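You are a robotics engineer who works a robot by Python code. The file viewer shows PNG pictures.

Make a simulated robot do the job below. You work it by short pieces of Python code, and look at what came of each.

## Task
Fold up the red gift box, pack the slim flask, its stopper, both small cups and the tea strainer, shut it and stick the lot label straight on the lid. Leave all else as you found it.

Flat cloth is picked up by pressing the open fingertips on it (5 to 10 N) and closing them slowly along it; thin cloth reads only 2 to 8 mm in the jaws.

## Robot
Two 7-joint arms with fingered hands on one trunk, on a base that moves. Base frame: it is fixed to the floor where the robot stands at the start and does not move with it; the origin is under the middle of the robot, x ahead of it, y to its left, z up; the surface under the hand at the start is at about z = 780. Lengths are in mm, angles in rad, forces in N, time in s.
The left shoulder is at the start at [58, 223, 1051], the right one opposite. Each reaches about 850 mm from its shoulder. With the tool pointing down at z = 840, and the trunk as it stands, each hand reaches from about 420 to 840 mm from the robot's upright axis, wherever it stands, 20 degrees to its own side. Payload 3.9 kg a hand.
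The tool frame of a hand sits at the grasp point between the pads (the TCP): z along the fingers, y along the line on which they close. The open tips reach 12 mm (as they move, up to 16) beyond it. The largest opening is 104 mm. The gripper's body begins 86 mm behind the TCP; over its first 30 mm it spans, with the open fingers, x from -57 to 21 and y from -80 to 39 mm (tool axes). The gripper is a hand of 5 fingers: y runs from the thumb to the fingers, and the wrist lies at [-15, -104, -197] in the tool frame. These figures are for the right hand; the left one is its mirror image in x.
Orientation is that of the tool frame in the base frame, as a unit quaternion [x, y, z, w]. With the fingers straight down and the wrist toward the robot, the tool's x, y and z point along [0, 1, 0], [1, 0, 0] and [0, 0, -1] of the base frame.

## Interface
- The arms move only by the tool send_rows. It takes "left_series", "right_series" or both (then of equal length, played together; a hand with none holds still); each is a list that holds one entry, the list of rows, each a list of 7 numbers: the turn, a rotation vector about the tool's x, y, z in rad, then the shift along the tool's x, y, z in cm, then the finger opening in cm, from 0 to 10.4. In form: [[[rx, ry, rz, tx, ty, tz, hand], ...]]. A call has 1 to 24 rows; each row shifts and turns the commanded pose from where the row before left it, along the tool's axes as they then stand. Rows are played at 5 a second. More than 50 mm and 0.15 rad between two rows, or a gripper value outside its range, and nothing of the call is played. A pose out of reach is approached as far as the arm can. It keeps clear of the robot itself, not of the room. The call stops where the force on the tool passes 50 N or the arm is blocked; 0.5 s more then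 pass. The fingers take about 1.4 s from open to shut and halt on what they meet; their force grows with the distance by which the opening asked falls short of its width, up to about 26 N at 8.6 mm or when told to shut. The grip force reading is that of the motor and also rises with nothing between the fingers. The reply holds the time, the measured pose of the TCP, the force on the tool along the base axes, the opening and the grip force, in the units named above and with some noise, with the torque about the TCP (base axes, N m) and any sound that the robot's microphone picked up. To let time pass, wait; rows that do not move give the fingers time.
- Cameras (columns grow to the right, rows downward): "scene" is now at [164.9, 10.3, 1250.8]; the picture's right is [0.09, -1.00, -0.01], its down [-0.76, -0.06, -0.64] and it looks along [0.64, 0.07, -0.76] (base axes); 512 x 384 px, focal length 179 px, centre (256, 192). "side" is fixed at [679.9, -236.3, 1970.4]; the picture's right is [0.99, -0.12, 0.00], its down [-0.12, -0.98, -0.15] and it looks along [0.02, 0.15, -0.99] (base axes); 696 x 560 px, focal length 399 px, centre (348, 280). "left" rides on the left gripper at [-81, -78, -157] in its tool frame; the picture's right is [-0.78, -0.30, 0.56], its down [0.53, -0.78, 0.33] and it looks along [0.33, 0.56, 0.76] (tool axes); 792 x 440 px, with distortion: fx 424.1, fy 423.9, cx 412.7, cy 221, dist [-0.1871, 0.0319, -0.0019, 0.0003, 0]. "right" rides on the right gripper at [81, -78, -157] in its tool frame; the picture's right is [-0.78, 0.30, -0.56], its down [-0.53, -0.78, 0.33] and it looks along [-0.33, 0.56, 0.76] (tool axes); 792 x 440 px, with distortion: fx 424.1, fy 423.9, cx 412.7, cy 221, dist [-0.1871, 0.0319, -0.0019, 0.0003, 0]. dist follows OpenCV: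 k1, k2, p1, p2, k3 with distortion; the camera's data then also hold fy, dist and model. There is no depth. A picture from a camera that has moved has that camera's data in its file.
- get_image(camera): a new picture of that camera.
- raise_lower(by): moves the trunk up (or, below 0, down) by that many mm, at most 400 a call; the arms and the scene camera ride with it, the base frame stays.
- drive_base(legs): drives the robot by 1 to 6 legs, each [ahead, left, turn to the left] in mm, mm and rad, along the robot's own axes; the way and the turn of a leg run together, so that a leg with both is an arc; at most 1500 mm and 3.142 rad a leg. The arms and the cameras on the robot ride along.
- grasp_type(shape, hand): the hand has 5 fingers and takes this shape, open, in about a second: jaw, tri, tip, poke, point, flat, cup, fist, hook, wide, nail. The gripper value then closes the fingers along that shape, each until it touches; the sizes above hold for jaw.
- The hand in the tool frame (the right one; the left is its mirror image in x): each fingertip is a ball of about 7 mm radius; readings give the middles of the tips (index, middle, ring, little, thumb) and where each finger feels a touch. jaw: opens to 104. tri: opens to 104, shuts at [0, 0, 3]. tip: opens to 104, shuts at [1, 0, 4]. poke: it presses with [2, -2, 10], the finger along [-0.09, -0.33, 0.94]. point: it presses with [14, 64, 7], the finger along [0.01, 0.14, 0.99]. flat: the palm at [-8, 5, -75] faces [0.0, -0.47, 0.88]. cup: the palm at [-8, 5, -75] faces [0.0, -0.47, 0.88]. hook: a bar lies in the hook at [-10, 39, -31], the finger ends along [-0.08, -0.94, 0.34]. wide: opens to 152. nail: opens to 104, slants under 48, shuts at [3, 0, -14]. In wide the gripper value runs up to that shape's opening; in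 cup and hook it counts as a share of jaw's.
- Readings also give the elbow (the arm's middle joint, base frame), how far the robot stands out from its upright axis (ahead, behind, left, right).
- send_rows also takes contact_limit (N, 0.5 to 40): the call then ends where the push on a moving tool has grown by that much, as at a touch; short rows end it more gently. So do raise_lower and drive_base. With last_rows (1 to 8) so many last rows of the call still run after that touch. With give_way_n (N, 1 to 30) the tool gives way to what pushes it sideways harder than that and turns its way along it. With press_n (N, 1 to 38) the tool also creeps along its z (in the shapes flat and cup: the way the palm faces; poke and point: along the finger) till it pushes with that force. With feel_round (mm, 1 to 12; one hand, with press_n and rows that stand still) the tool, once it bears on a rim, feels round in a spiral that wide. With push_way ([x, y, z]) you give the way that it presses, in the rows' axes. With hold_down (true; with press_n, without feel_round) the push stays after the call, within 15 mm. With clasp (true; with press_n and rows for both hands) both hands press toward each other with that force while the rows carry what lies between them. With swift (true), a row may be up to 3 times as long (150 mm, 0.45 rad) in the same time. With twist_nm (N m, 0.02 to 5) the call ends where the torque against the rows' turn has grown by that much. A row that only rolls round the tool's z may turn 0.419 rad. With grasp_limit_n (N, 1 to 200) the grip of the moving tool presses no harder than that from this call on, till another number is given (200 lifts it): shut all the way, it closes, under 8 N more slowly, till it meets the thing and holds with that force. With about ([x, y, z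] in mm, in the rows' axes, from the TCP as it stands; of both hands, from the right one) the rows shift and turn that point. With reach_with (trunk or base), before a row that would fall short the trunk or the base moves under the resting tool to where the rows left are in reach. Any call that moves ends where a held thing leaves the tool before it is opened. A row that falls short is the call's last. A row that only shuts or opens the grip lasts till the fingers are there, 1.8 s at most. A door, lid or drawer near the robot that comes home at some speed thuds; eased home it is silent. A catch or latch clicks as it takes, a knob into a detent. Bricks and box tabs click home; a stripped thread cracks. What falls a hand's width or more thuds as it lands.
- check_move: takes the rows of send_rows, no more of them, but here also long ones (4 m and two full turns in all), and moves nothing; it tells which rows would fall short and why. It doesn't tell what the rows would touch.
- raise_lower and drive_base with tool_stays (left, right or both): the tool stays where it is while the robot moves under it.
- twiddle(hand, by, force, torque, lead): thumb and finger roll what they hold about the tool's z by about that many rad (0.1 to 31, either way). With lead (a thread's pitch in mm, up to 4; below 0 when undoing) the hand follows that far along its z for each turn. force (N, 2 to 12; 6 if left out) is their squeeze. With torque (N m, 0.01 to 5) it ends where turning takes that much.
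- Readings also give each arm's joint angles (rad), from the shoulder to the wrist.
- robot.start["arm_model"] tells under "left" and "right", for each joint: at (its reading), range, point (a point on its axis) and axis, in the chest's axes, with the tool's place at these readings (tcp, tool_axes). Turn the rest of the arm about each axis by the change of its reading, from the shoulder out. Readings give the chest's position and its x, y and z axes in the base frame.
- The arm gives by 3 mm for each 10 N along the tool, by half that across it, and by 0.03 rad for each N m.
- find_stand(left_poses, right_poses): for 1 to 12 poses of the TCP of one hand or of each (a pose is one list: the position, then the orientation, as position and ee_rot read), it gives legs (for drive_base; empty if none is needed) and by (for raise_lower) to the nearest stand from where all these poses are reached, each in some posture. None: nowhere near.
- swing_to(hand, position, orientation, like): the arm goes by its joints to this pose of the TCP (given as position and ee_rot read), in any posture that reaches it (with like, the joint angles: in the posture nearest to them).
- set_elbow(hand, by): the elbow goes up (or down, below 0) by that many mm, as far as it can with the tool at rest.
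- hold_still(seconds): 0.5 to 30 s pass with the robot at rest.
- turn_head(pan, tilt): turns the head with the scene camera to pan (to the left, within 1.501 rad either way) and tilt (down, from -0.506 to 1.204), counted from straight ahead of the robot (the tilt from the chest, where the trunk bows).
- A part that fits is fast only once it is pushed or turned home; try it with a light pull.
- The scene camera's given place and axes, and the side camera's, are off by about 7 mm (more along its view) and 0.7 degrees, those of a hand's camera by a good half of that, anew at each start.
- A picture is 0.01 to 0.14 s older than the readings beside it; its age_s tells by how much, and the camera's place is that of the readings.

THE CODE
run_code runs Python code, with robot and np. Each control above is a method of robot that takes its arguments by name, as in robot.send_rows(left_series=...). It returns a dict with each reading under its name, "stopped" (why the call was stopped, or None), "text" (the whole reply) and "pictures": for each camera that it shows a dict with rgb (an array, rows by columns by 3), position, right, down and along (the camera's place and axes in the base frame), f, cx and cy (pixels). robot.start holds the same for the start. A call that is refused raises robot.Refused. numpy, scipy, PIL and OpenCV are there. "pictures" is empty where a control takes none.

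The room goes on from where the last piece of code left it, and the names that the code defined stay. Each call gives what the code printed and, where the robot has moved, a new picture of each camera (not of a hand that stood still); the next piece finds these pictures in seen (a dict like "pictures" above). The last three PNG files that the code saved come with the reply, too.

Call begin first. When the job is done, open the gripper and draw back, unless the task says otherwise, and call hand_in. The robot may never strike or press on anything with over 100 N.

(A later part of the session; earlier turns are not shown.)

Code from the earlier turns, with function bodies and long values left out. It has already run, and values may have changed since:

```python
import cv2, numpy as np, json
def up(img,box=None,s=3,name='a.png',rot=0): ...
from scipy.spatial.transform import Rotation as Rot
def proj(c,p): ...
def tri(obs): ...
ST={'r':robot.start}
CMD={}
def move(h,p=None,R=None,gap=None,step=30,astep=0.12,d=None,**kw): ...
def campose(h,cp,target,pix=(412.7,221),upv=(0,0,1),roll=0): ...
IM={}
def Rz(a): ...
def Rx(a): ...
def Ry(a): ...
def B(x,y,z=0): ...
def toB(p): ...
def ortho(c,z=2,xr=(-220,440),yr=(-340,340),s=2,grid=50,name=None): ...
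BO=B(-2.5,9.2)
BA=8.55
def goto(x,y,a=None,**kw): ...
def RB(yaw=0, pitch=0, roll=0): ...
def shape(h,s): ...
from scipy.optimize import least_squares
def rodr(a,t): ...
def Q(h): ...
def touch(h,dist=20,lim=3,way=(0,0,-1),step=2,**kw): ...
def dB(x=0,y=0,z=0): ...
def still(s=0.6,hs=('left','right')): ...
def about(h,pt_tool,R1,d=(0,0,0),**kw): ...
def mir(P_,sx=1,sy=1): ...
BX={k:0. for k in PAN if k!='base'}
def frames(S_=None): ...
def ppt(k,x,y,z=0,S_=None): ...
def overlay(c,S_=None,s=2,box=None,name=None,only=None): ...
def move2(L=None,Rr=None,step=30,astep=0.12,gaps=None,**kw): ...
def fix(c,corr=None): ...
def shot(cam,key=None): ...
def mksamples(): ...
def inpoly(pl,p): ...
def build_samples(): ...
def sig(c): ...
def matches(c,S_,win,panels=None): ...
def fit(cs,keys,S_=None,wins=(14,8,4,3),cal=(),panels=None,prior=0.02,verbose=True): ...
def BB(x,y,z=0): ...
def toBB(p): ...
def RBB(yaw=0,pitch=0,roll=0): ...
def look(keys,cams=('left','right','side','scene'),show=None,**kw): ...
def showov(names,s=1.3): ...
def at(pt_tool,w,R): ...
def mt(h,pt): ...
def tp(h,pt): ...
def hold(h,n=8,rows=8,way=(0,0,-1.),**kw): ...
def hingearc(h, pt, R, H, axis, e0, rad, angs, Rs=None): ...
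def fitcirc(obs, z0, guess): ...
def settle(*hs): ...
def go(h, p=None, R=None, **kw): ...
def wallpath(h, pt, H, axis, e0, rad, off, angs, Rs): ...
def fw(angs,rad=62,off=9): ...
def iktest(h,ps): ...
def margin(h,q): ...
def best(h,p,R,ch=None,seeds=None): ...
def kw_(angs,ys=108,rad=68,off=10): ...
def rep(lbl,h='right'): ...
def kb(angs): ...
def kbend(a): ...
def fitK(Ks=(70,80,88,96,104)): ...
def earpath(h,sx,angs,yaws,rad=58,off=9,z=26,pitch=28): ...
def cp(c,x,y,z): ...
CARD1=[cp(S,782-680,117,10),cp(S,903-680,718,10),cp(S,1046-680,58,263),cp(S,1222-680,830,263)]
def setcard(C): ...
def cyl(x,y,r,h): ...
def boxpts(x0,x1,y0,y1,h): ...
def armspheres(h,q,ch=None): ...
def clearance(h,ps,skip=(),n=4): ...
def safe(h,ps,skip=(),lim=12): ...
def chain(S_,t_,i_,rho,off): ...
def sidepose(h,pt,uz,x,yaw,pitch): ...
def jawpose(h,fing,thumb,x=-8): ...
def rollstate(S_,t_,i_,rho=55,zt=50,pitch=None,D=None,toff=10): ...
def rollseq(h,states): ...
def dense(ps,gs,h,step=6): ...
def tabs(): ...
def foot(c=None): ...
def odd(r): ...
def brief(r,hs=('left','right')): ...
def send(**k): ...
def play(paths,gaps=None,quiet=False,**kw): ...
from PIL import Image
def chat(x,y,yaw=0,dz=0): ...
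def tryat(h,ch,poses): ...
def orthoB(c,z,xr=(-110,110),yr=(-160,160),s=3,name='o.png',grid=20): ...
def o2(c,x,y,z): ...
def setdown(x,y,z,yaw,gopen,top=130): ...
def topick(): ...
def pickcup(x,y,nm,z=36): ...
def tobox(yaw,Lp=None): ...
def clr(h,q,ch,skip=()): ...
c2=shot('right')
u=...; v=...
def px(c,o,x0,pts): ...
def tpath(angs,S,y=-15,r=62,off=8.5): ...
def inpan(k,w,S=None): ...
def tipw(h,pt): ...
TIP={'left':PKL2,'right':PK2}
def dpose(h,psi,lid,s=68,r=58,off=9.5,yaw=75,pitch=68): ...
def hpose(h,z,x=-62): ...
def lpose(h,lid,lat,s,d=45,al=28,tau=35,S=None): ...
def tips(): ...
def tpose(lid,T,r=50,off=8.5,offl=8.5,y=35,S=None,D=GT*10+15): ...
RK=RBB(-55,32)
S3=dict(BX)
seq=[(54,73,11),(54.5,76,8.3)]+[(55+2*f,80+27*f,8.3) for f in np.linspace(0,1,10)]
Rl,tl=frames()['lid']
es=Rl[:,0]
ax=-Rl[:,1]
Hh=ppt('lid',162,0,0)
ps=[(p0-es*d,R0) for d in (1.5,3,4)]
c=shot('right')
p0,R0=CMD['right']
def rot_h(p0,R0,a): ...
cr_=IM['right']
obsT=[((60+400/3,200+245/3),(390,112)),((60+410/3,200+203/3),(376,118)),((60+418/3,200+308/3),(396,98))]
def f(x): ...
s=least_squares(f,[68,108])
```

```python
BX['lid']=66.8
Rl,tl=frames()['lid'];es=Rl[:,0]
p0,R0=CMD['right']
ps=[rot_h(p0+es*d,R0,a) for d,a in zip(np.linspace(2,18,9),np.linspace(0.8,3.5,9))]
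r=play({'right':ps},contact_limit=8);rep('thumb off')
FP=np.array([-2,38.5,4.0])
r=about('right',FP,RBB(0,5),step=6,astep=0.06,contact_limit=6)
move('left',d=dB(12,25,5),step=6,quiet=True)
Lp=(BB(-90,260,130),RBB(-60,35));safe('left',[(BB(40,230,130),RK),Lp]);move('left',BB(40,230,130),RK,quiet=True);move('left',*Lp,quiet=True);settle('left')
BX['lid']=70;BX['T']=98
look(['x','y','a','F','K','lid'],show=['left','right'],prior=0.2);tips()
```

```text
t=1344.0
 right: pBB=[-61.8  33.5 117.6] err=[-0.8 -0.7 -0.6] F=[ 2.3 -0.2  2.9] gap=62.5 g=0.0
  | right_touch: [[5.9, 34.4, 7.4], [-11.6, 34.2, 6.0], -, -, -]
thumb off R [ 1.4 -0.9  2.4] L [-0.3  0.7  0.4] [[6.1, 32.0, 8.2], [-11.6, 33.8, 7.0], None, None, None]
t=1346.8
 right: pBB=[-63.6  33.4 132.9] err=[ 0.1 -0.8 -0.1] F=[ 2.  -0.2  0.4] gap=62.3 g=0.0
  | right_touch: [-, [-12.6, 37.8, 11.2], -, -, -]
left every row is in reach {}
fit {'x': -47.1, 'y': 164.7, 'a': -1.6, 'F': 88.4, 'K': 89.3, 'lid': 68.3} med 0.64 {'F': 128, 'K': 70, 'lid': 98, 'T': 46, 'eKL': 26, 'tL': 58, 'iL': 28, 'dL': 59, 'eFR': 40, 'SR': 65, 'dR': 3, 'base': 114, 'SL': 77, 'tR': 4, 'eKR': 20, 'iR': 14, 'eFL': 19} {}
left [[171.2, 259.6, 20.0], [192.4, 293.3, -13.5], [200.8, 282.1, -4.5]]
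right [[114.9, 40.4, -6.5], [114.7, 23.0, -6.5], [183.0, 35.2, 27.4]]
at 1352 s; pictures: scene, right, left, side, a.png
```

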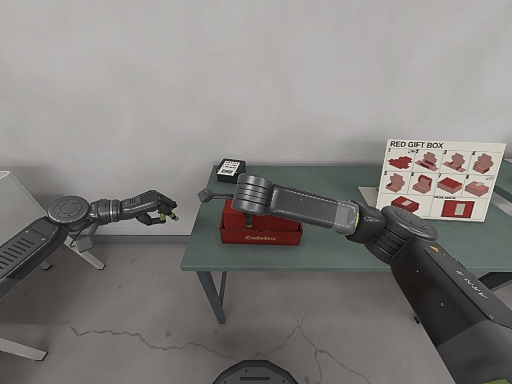

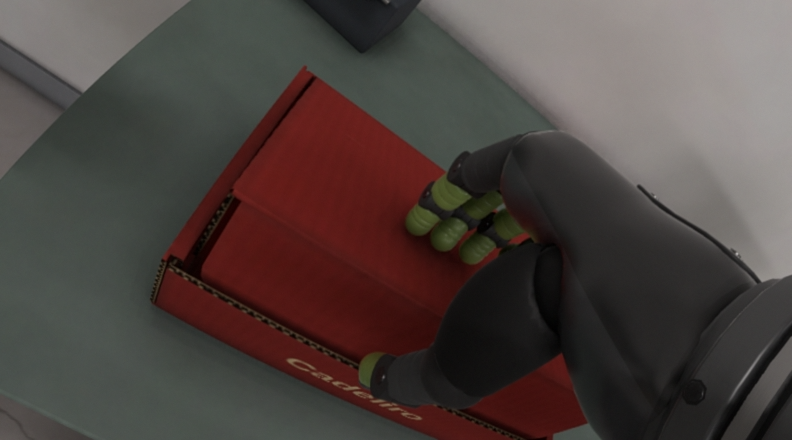

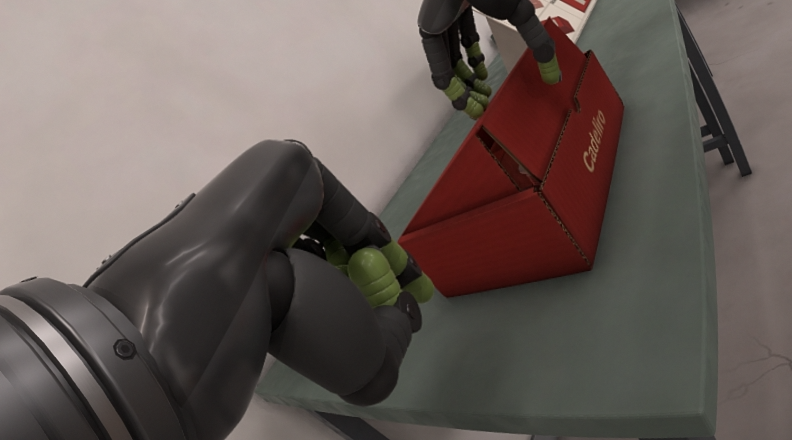

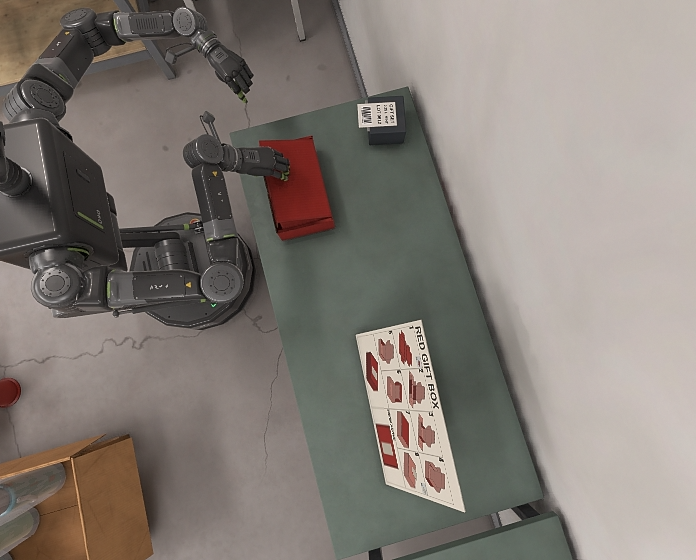

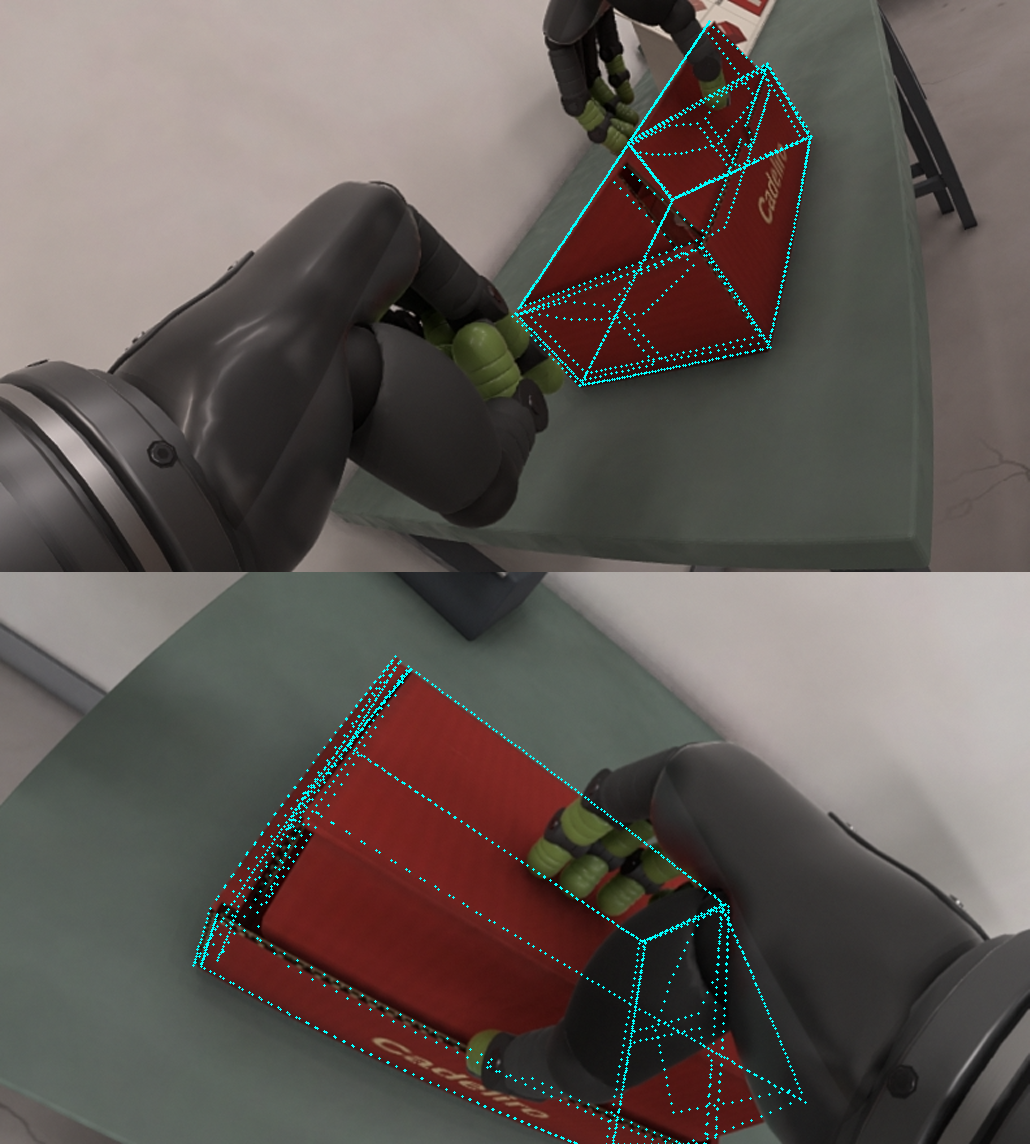

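```python
S4=dict(BX);S4['K']=90
A=np.linspace(69,88,15)
ps=[at(FP,ppt('lid',162+np.interp(a,[69,88],[115,122]),np.interp(a,[69,88],[32,20]),-8,{**S4,'lid':a}),RBB(0,5)) for a in A]
safe('right',ps)
r=play({'right':ps},contact_limit=9);rep('88')
BX['lid']=87;BX['T']=90
look(['x','y','a','F','K','lid'],show=['left','right'],prior=0.2);tips()
```

```text
right every row is in reach {}
t=1355.4
 right: pBB=[-79.   19.4  94.4] err=[-0.3 -2.6 -0.8] F=[0.  0.  1.5] gap=62.1 g=0.1
  | right_touch: [-, [-6.8, 36.9, 12.1], -, -, -]
88 R [-1.2  0.2  0.5] L [-0.3  0.2 -0.1] [None, [-8.5, 37.4, 13.1], None, None, None]
fit {'x': -46.5, 'y': 165.5, 'a': -2.0, 'F': 88.3, 'K': 91.3, 'lid': 80.9} med 0.72 {'F': 126, 'K': 104, 'lid': 148, 'T': 62, 'eKL': 27, 'SL': 92, 'tL': 66, 'iL': 48, 'dL': 34, 'eFR': 38, 'SR': 75, 'tR': 13, 'iR': 19, 'dR': 2, 'base': 97, 'eFL': 30, 'eKR': 25} {}
left [[170.5, 258.3, -23.6], [182.7, 292.0, -61.2], [193.0, 280.8, -54.7]]
right [[122.7, 24.1, 5.0], [122.2, 6.7, 5.1], [197.0, 17.8, 20.7]]
at 1356 s; pictures: scene, right, side, a.png
```

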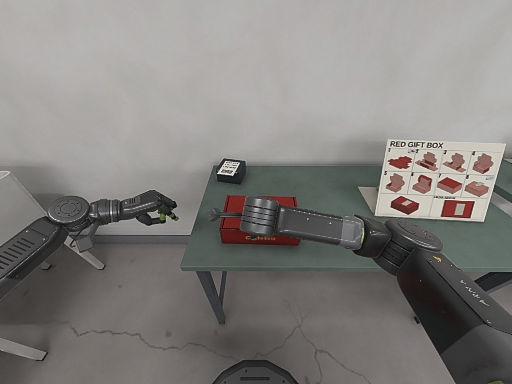

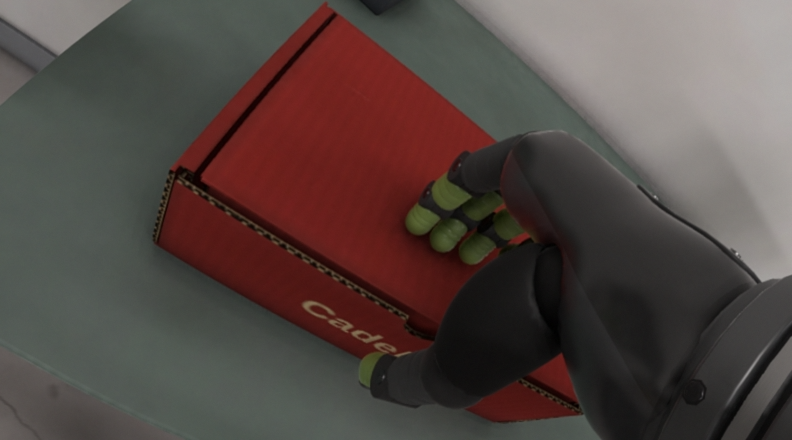

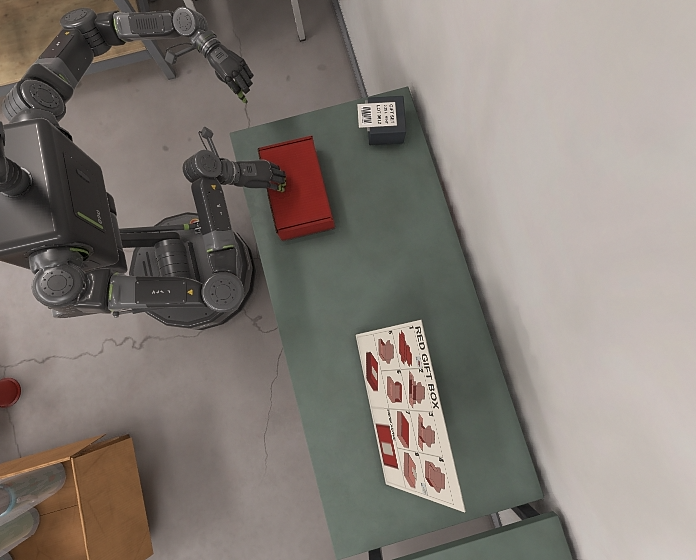

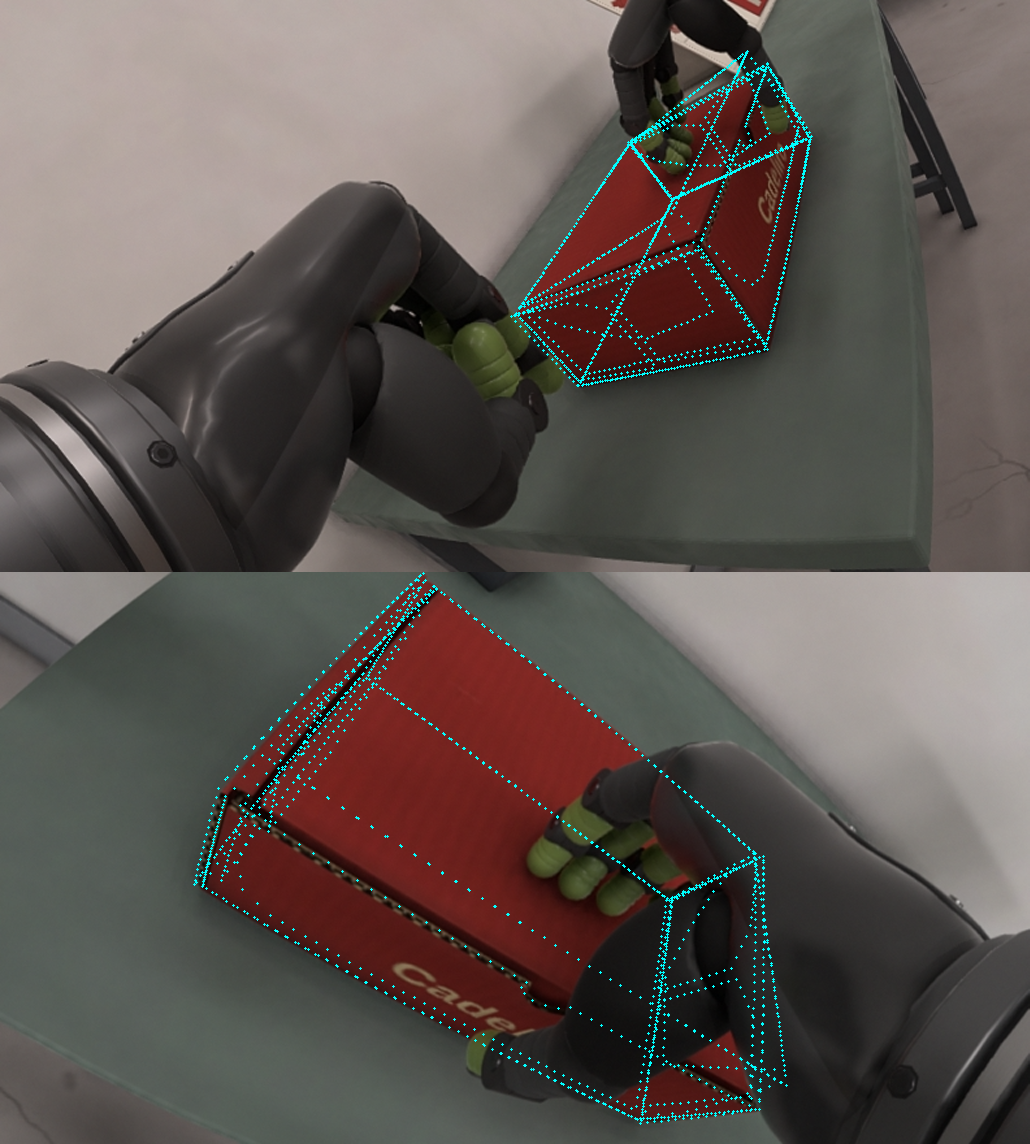

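```python
r=touch('right',13,6,step=1.0);rep('home');print(tp('right',FP))
move('right',d=(0,0,25),step=4,quiet=True)
move('right',BB(-110,-60,190),RBB(10,10),quiet=True)
robot.hold_still(seconds=3)
BX.update(K=90,lid=90,T=90,dL=90,dR=90)
for k in ('left','right'): IM[k]=shot(k)
showov(['left','right'])
up(IM['left']['rgb'],(390,30,650,310),4,'b.png')
```

```text
t=1359.1
 right: pBB=[-79.3  18.3  89.7] err=[0. 0. 0.] F=[ 0.8 -0.3  1.9] gap=62.0 g=0.0
  | right_touch: [-, [-7.4, 37.2, 12.7], -, -, -]
  | stopped in row 11 (right hand): the force on the tool changed by as much as was asked; the commanded pose now lies on the row's line, as far along as 
home R [ 0.  -0.5  1.9] L [ 0.4 -0.5 -0.6] [[9.7, 41.7, 11.7], None, None, None, None]
[-41.6  16.7  87.7]
at 1366 s; pictures: scene, right, side, a.png, b.png
```

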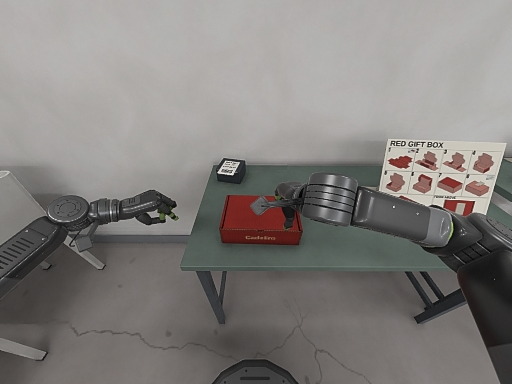

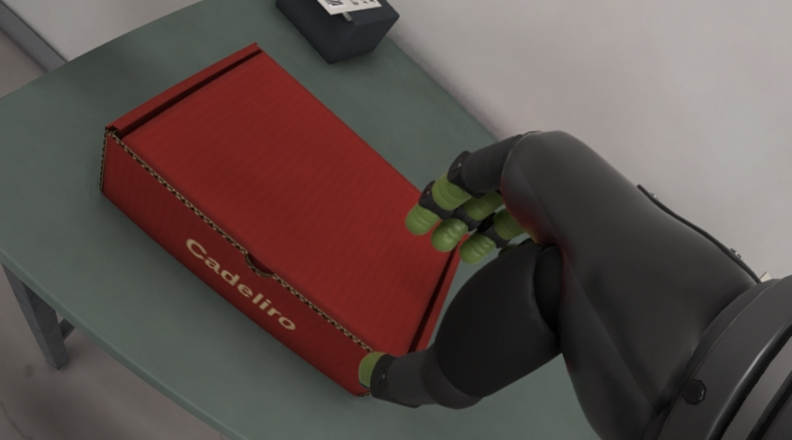

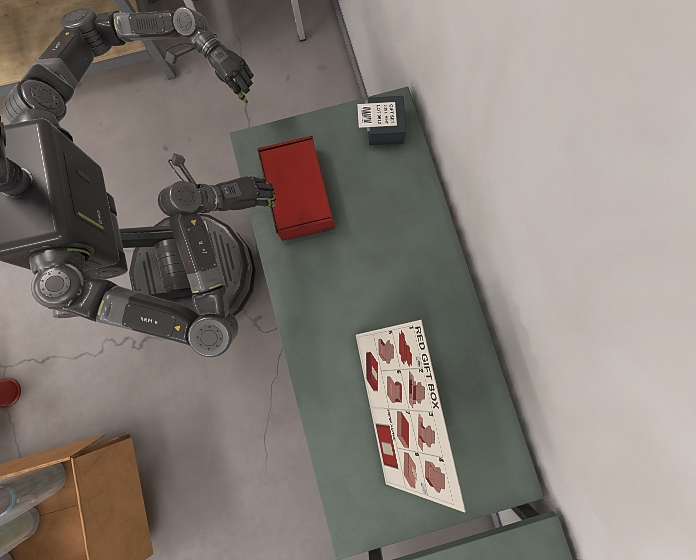

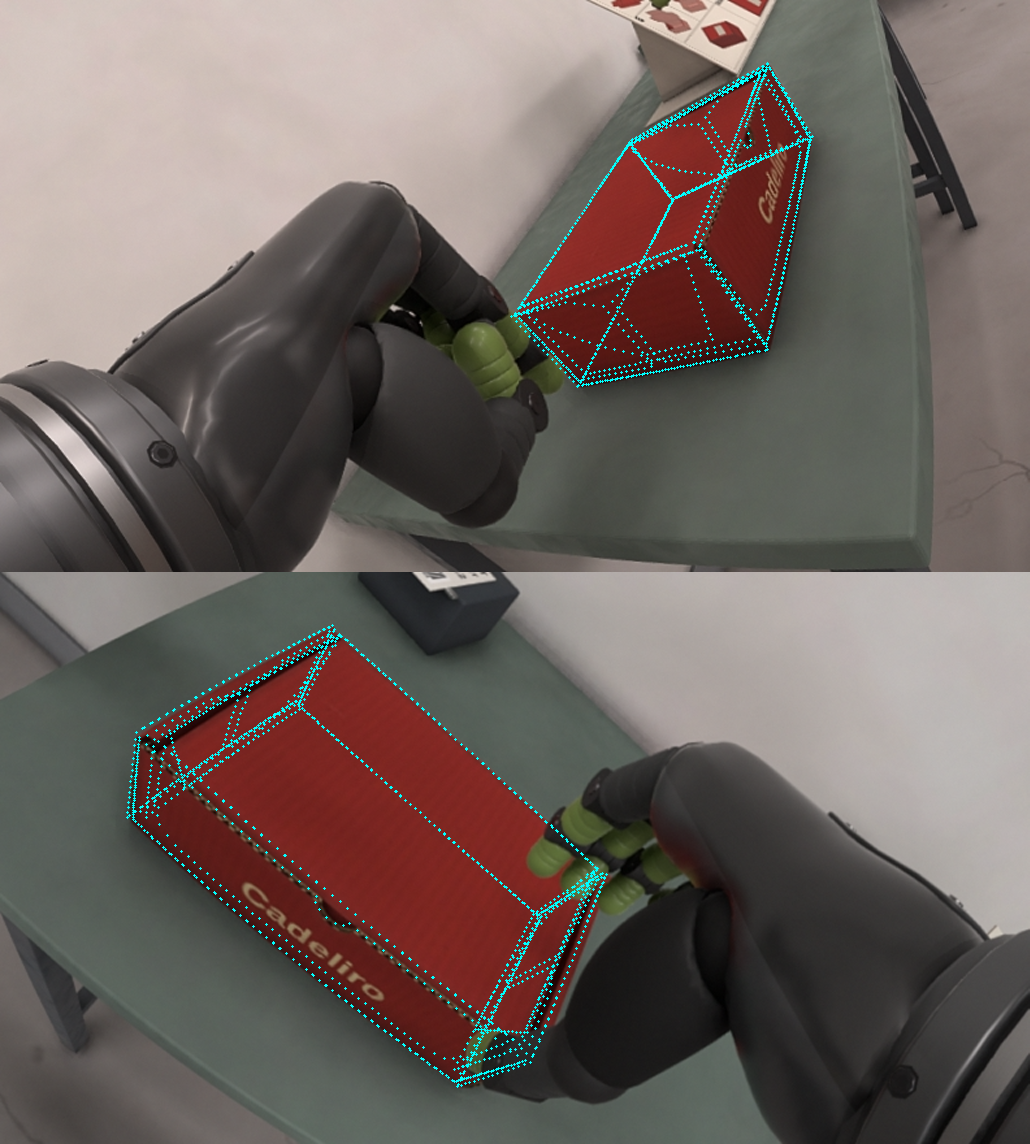

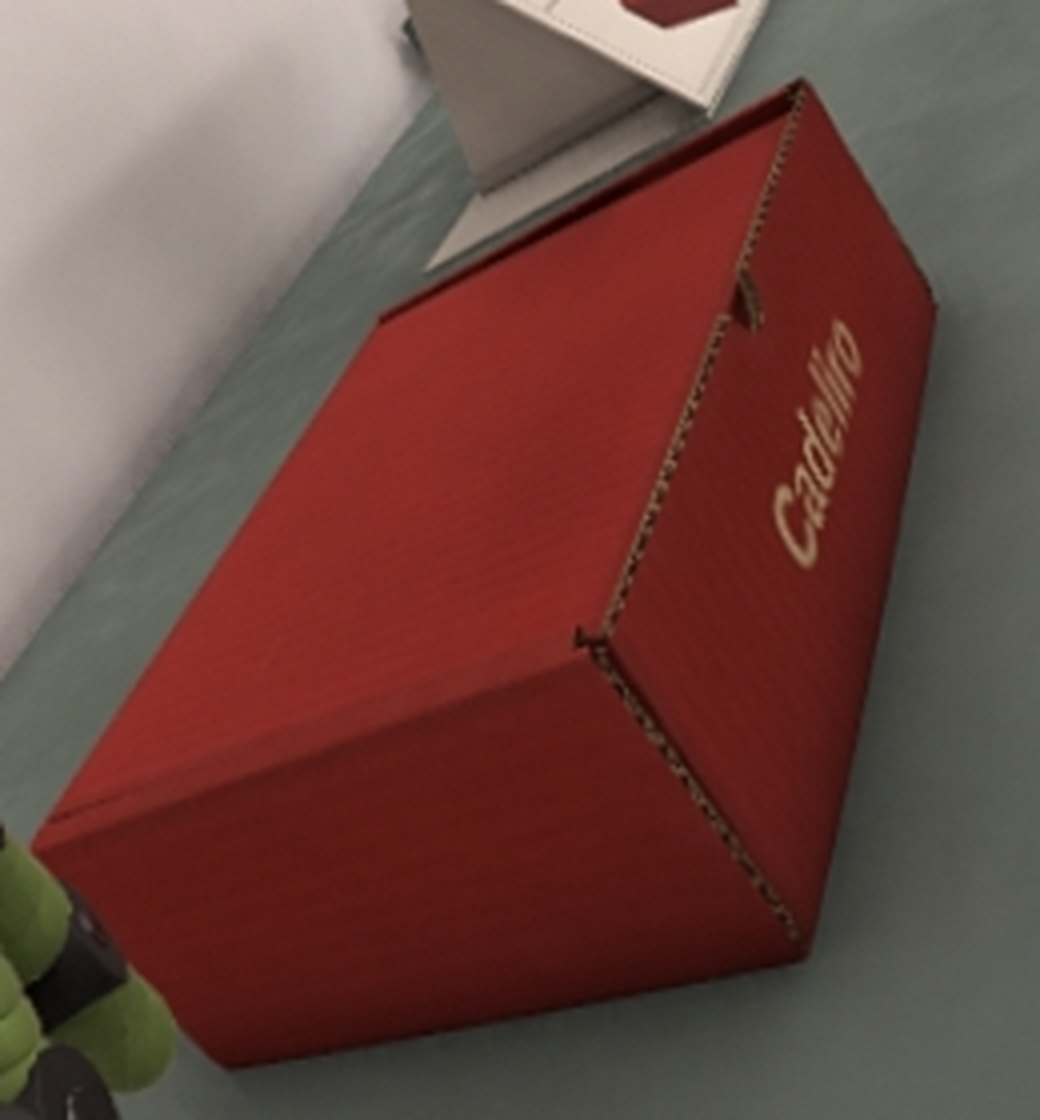

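```python
def cardview(c,C,u0,u1,v0,v1,s=3):
    U,V=np.meshgrid(np.linspace(u0,u1,int((u1-u0)*420*s)),np.linspace(v1,v0,int((v1-v0)*304*s)))
    U=U[...,None];V=V[...,None];P_=(C[0]*(1-U)+C[1]*U)*(1-V)+(C[2]*(1-U)+C[3]*U)*V
    uv=proj(c,BO+P_.reshape(-1,3)@Rz(BA).T).reshape(*P_.shape[:2],2).astype('f4')
    return cv2.remap(c['rgb'],uv[...,0],uv[...,1],cv2.INTER_CUBIC)
print(np.round(CARD1,1))
Image.fromarray(cardview(IM['f1'],np.array(CARD1),0.45,1.02,-0.02,0.65,4)).save('card.png')
move('right',BB(-100,-200,200),RBB(40,10),quiet=True)
shape('left','jaw')
cp=B(130,330,260);P=campose('left',cp,B(250,300,70),pix=(520,160),upv=dB(0,0,1),roll=0);print(toB(P[0]).round(),Rot.from_matrix(RB(0).T@P[1]).as_rotvec(degrees=True).round())
ps=[(B(40,300,190),RB(-25,15)),(B(150,340,170),RB(-25,15))];safe('left',ps)
for p_ in ps: go('left',*p_)
c1=shot('left','l1')
ortho(c1,75,(130,380),(200,425),3.5,25,'o.png');
```

```text
[[   6.2 -301.6   10. ]
 [ -25.2 -721.1   10. ]
 [ 157.8 -313.5  263. ]
 [ 126.4 -734.5  263. ]]
[186. 362.  79.] [  3. -21. -13.]
left every row is in reach {}
at 1377 s; pictures: scene, right, left, side, card.png, o.png
```

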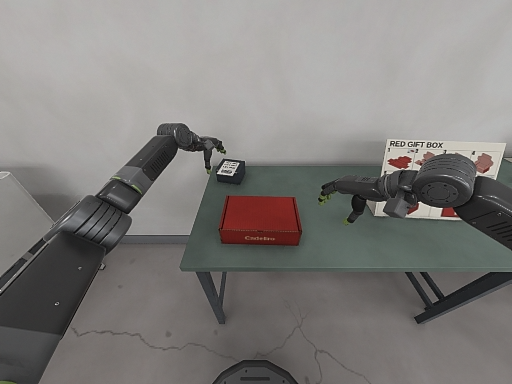

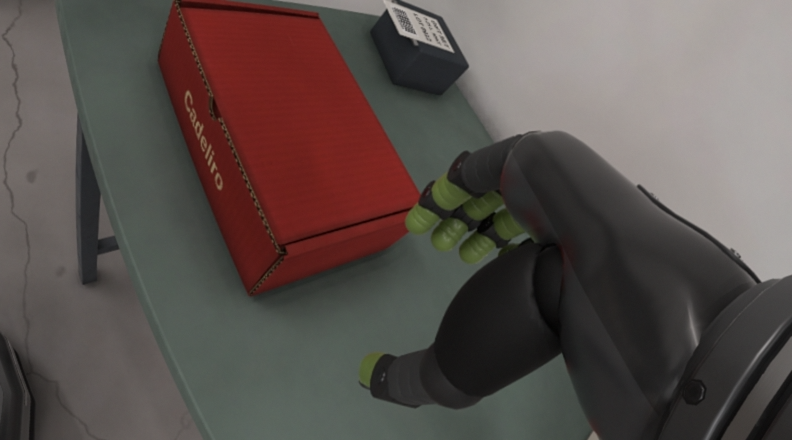

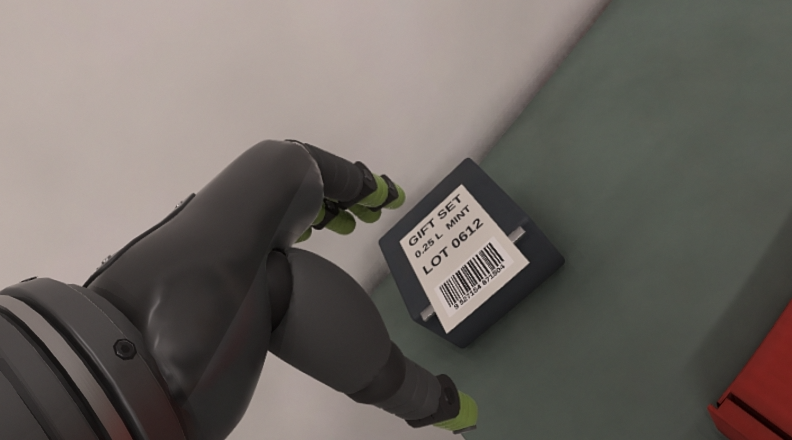

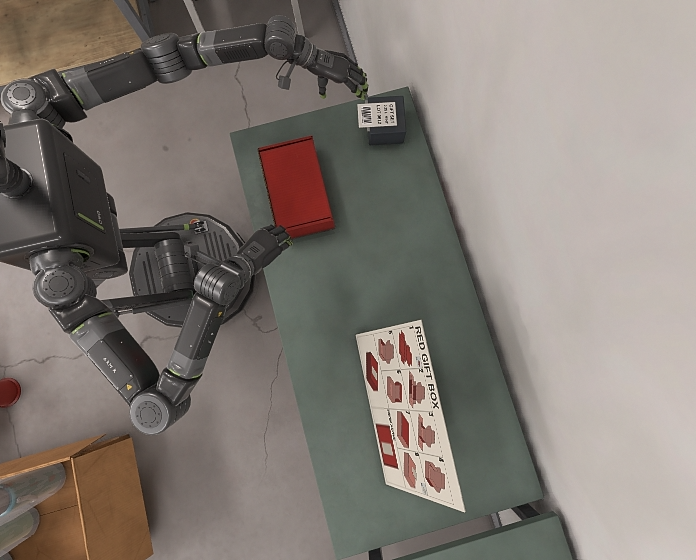

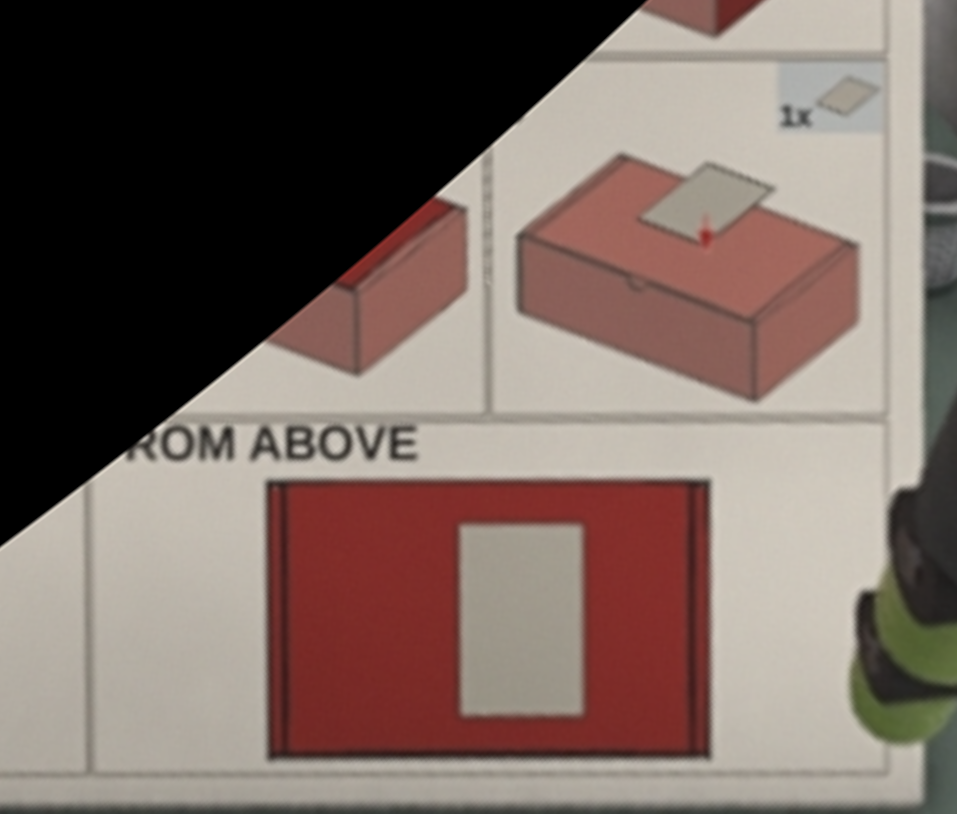

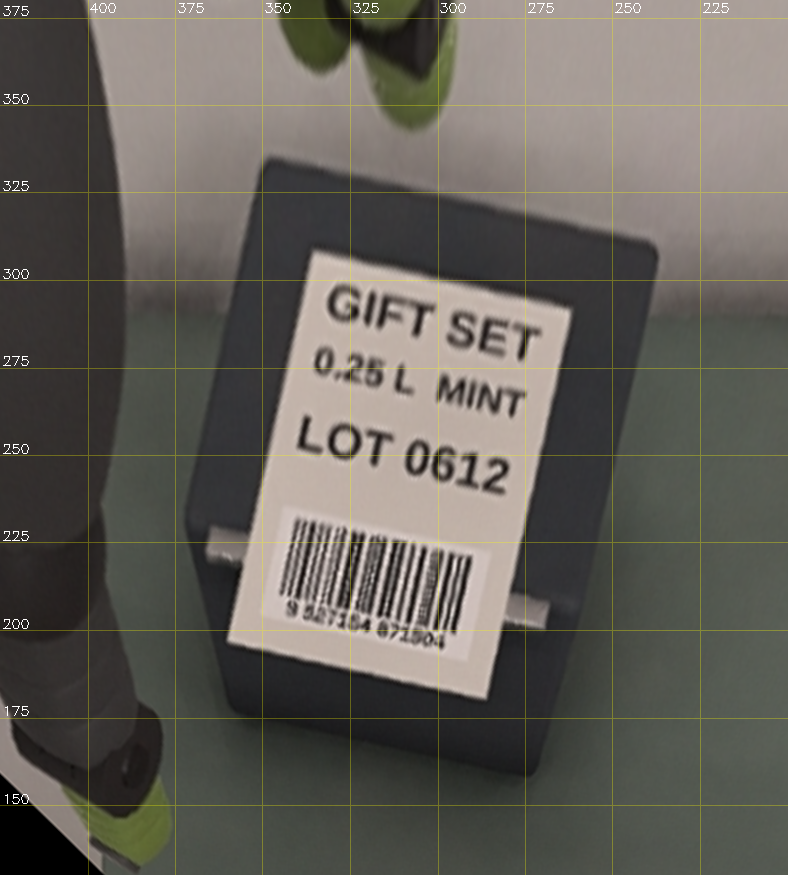

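```python
move('left',B(40,380,190),RB(-30,20),quiet=True)
t=B(-540,260);goto(t[0],t[1])
P=(B(235,470,105),RB(-72,68));ps=[(B(170,470,170),RB(-55,40)),P];safe('left',ps,lim=20);iktest('left',ps)
for p_ in ps: go('left',*p_)
c2=shot('left','l2');print(toB(c2['position']).round())
u,v=np.ravel(proj(c2,B(225,320,60)));print(u,v)
up(c2['rgb'],(int(u)-150,max(0,int(v)-110),int(u)+150,int(v)+110),4,'a.png')
```

```text
t=1381.7
 left: pBB=[158.1 297.9 190.6] err=[0. 0. 0.] F=[-1.3 -0.2  0. ] gap=96.8 g=0.0
 right: pBB=[ -14.2 -117.8  196.4] err=[0. 0. 0.] F=[ 1.2 -0.9 -0.4] gap=62.5 g=0.0
[74.6, 256.2, 0.15] [733.0, 404.0, 513.0, 597.0]
left left hand would fall short: row 2 (row 2: the arm is stretched; short by 66.0 mm and 0.401 rad; the last pose is in reach with the trunk moved by -200.0 mm; with reach_with the robot looks for a place from which the rows are in reach) {}
Traceback (most recent call last):
  File "code153", line 3, in <module>
    P=(B(235,470,105),RB(-72,68));ps=[(B(170,470,170),RB(-55,40)),P];safe('left',ps,lim=20);iktest('left',ps)
                                                                     ~~~~^^^^^^^^^^^^^^^^^^
  File "code69", line 34, in safe
    assert t.startswith('every') and all(v>=lim for v in cl.values()),'not safe'
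           ^^^^^^^^^^^^^^^^^^^^^^^^^^^^^^^^^^^^^^^^^^^^^^^^^^^^^^^^^^
AssertionError: not safe
at 1382 s; pictures: scene, right, left, side
```

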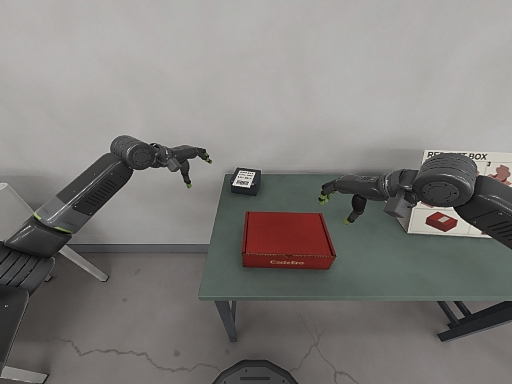

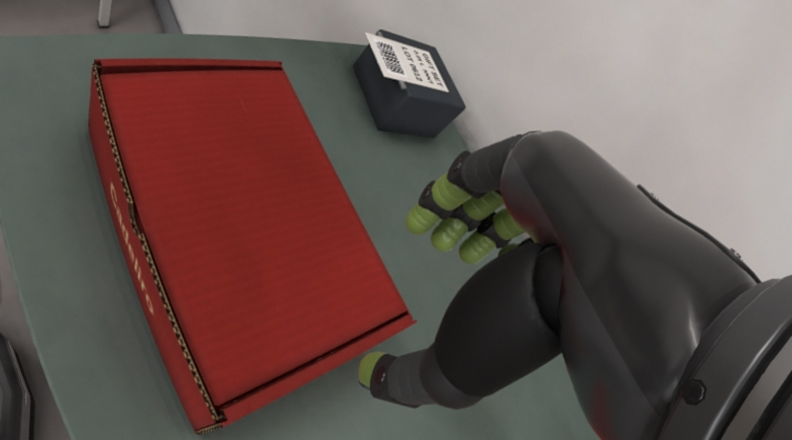

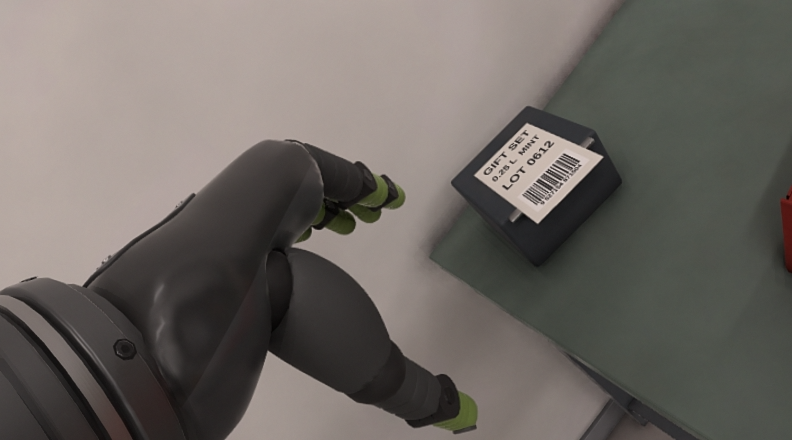

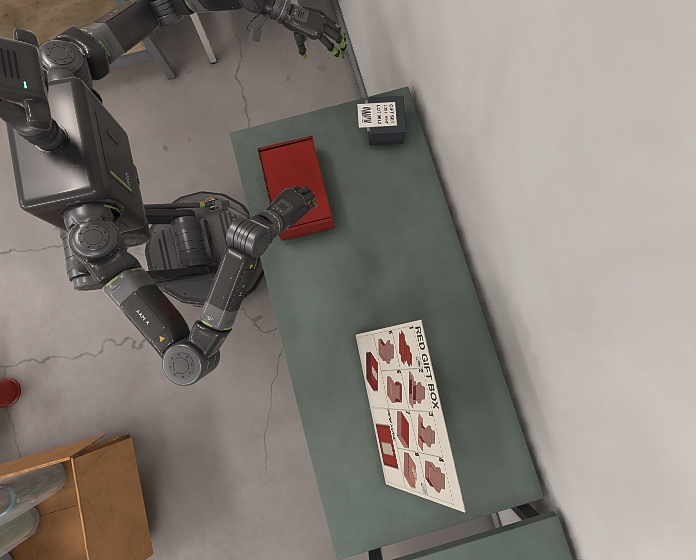

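```python
c1b=shot('left','l1b')
P=(B(150,430,100),RB(-48,64));ps=[P];safe('left',ps,lim=20);iktest('left',ps)
for p_ in ps: go('left',*p_,gap=6)
c2=shot('left','l2');print(toB(c2['position']).round())
u,v=np.ravel(proj(c2,B(225,320,60)));print(u,v)
up(c2['rgb'],(int(u)-130,max(0,int(v)-110),int(u)+130,int(v)+110),4.5,'a.png')
```

```text
left every row is in reach {}
left [ 1.2  0.7 -1.5  1.   0.6  0.8  0.7] 0.0 elbow [-260.  671.  208.] wrist [ 12. 606.  93.]
[-32. 510.  95.]
526.7684891854474 288.36374612477243
at 1388 s; pictures: scene, left, side, a.png
```

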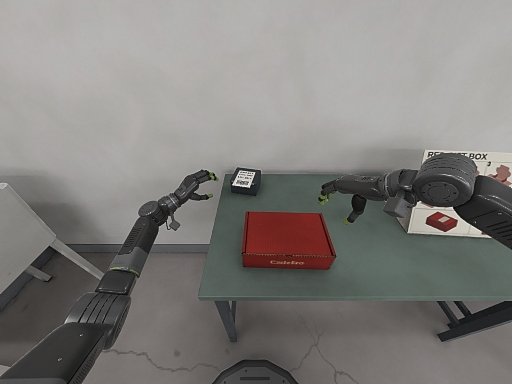

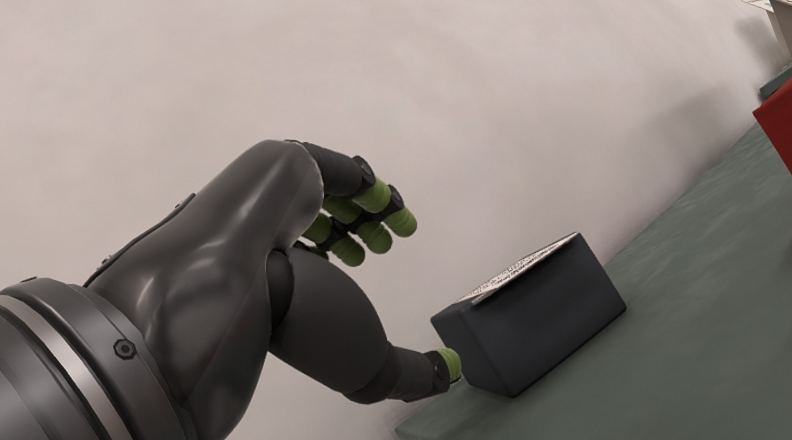

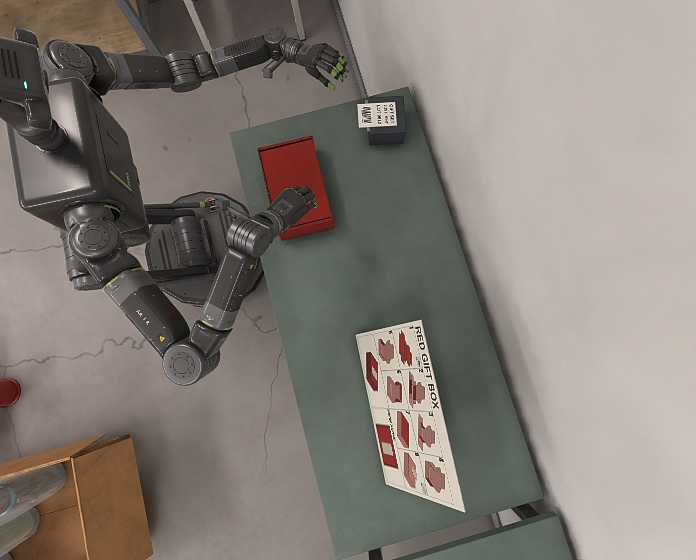

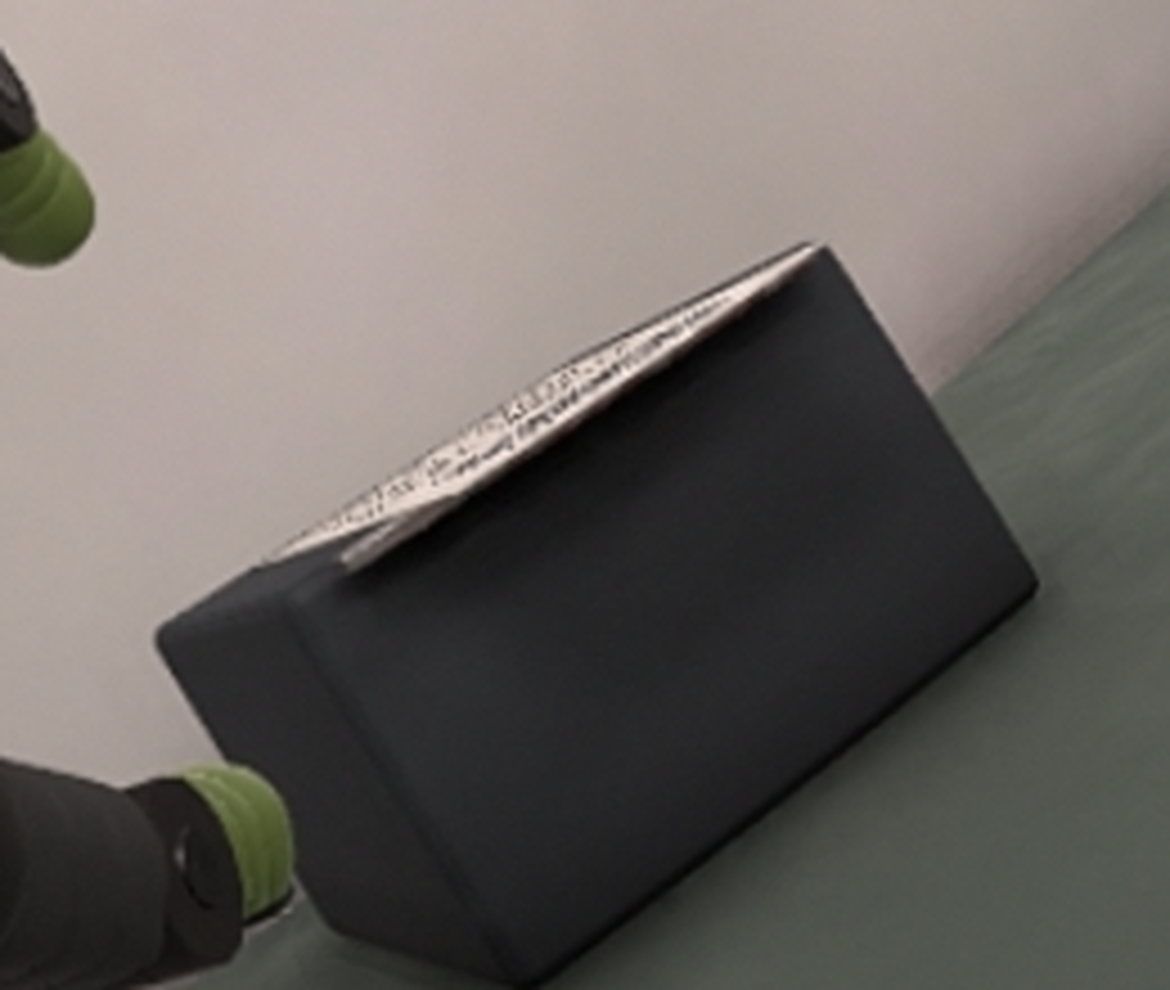

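```python
V=[(IM['l1'],[(400,238),(461,184),(529,262),(447,334)]),(IM['l1b'],[(474,178),(528,123),(602,156),(536,223)]),(IM['l2'],[(396+262/4.5-.4,178+562/4.5-.4),None,(396+820/4.5-.4,178+245/4.5-.4),(396+460/4.5-.4,178+495/4.5-.4)])]
for i in range(4):
    p,e=tri([(c,*q[i]) for c,q in V if q[i]]);print(toB(p).round(1),e)
from scipy.ndimage import map_coordinates
def labcorn(x):
    R=Rz(BA+x[3])@Ry(x[4])@Rx(x[5]);L_,W_=x[6]/2,x[7]/2
    return B(*x[:3])+np.array([[L_,W_,0],[L_,-W_,0],[-L_,-W_,0],[-L_,W_,0]])@R.T
def labedges(c,C,win=5,thr=25):
    g=cv2.GaussianBlur(c['rgb'].astype('f4').min(2),(0,0),0.7);out=[];cen=np.ravel(proj(c,C.mean(0)))
    for i in range(4):
        for f in np.linspace(.06,.94,22):
            w=C[i]*(1-f)+C[(i+1)%4]*f;u=np.ravel(proj(c,w));t=np.ravel(proj(c,w+(C[(i+1)%4]-C[i])*.01))-u;n=np.array([t[1],-t[0]]);n/=np.linalg.norm(n)
            if n@(u-cen)<0:n=-n
            d=np.arange(-win,win+.01,.25);uv=u+d[:,None]*n
            if uv.min()<1 or uv[:,0].max()>g.shape[1]-2 or uv[:,1].max()>g.shape[0]-2: continue
            s=map_coordinates(g,[uv[:,1],uv[:,0]],order=1);gr=s[:-4]-s[4:];j=gr.argmax()
            if gr[j]<thr or s[j+2:].max()>s[j+2]+10 or j in(0,len(gr)-1): continue
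            out.append((i,f,u+n*d[j+2],n))
    return out
def labfit(cs,x0,free,wins=(6,3)):
    x=np.array(x0,float)
    for w in wins:
        M=[labedges(c,labcorn(x),w if 'dist' in c else 2.5) for c in cs]
        def res(y):
            z=x.copy();z[free]=y;C=labcorn(z);r=[0.003*(y-np.array(x0)[free])]
            for c,m in zip(cs,M):
                if m: r.append(((proj(c,np.array([C[i]*(1-f)+C[(i+1)%4]*f for i,f,_,_ in m])).reshape(-1,2)-np.array([a[2] for a in m]))*np.array([a[3] for a in m])).sum(1))
            return np.concatenate(r)
        s=least_squares(res,x[free],loss='cauchy',f_scale=1);x[free]=s.x
    print('label',x.round(1),'med',np.median(abs(s.fun)).round(2),[len(m) for m in M]);return x
LB=labfit([IM['l1'],IM['l1b'],shot('right'),shot('side')],[244.5,311,75,-12.2,0,0,114,76],list(range(8)))
print([toB(p).round(1) for p in labcorn(LB)])
```

```text
[307.9 335.8  74.9] [3.3, 4.7, 1.9]
[294.6 261.3  71.2] [0.9, 0.9]
[181.6 287.6  74.9] [1.6, 1.0, 1.2]
[196.4 361.   75. ] [0.9, 1.7, 1.0]
label [245.4 311.6  74.1 -12.3  -0.2   0.2 114.5  76.3] med 0.47 [87, 88, 85, 88]
[array([309.4, 336.7,  74.4]), array([293.2, 262.1,  74.2]), array([181.3, 286.6,  73.7]), array([197.6, 361.1,  74. ])]
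at 1388 s; pictures: none, as the robot has not moved
```

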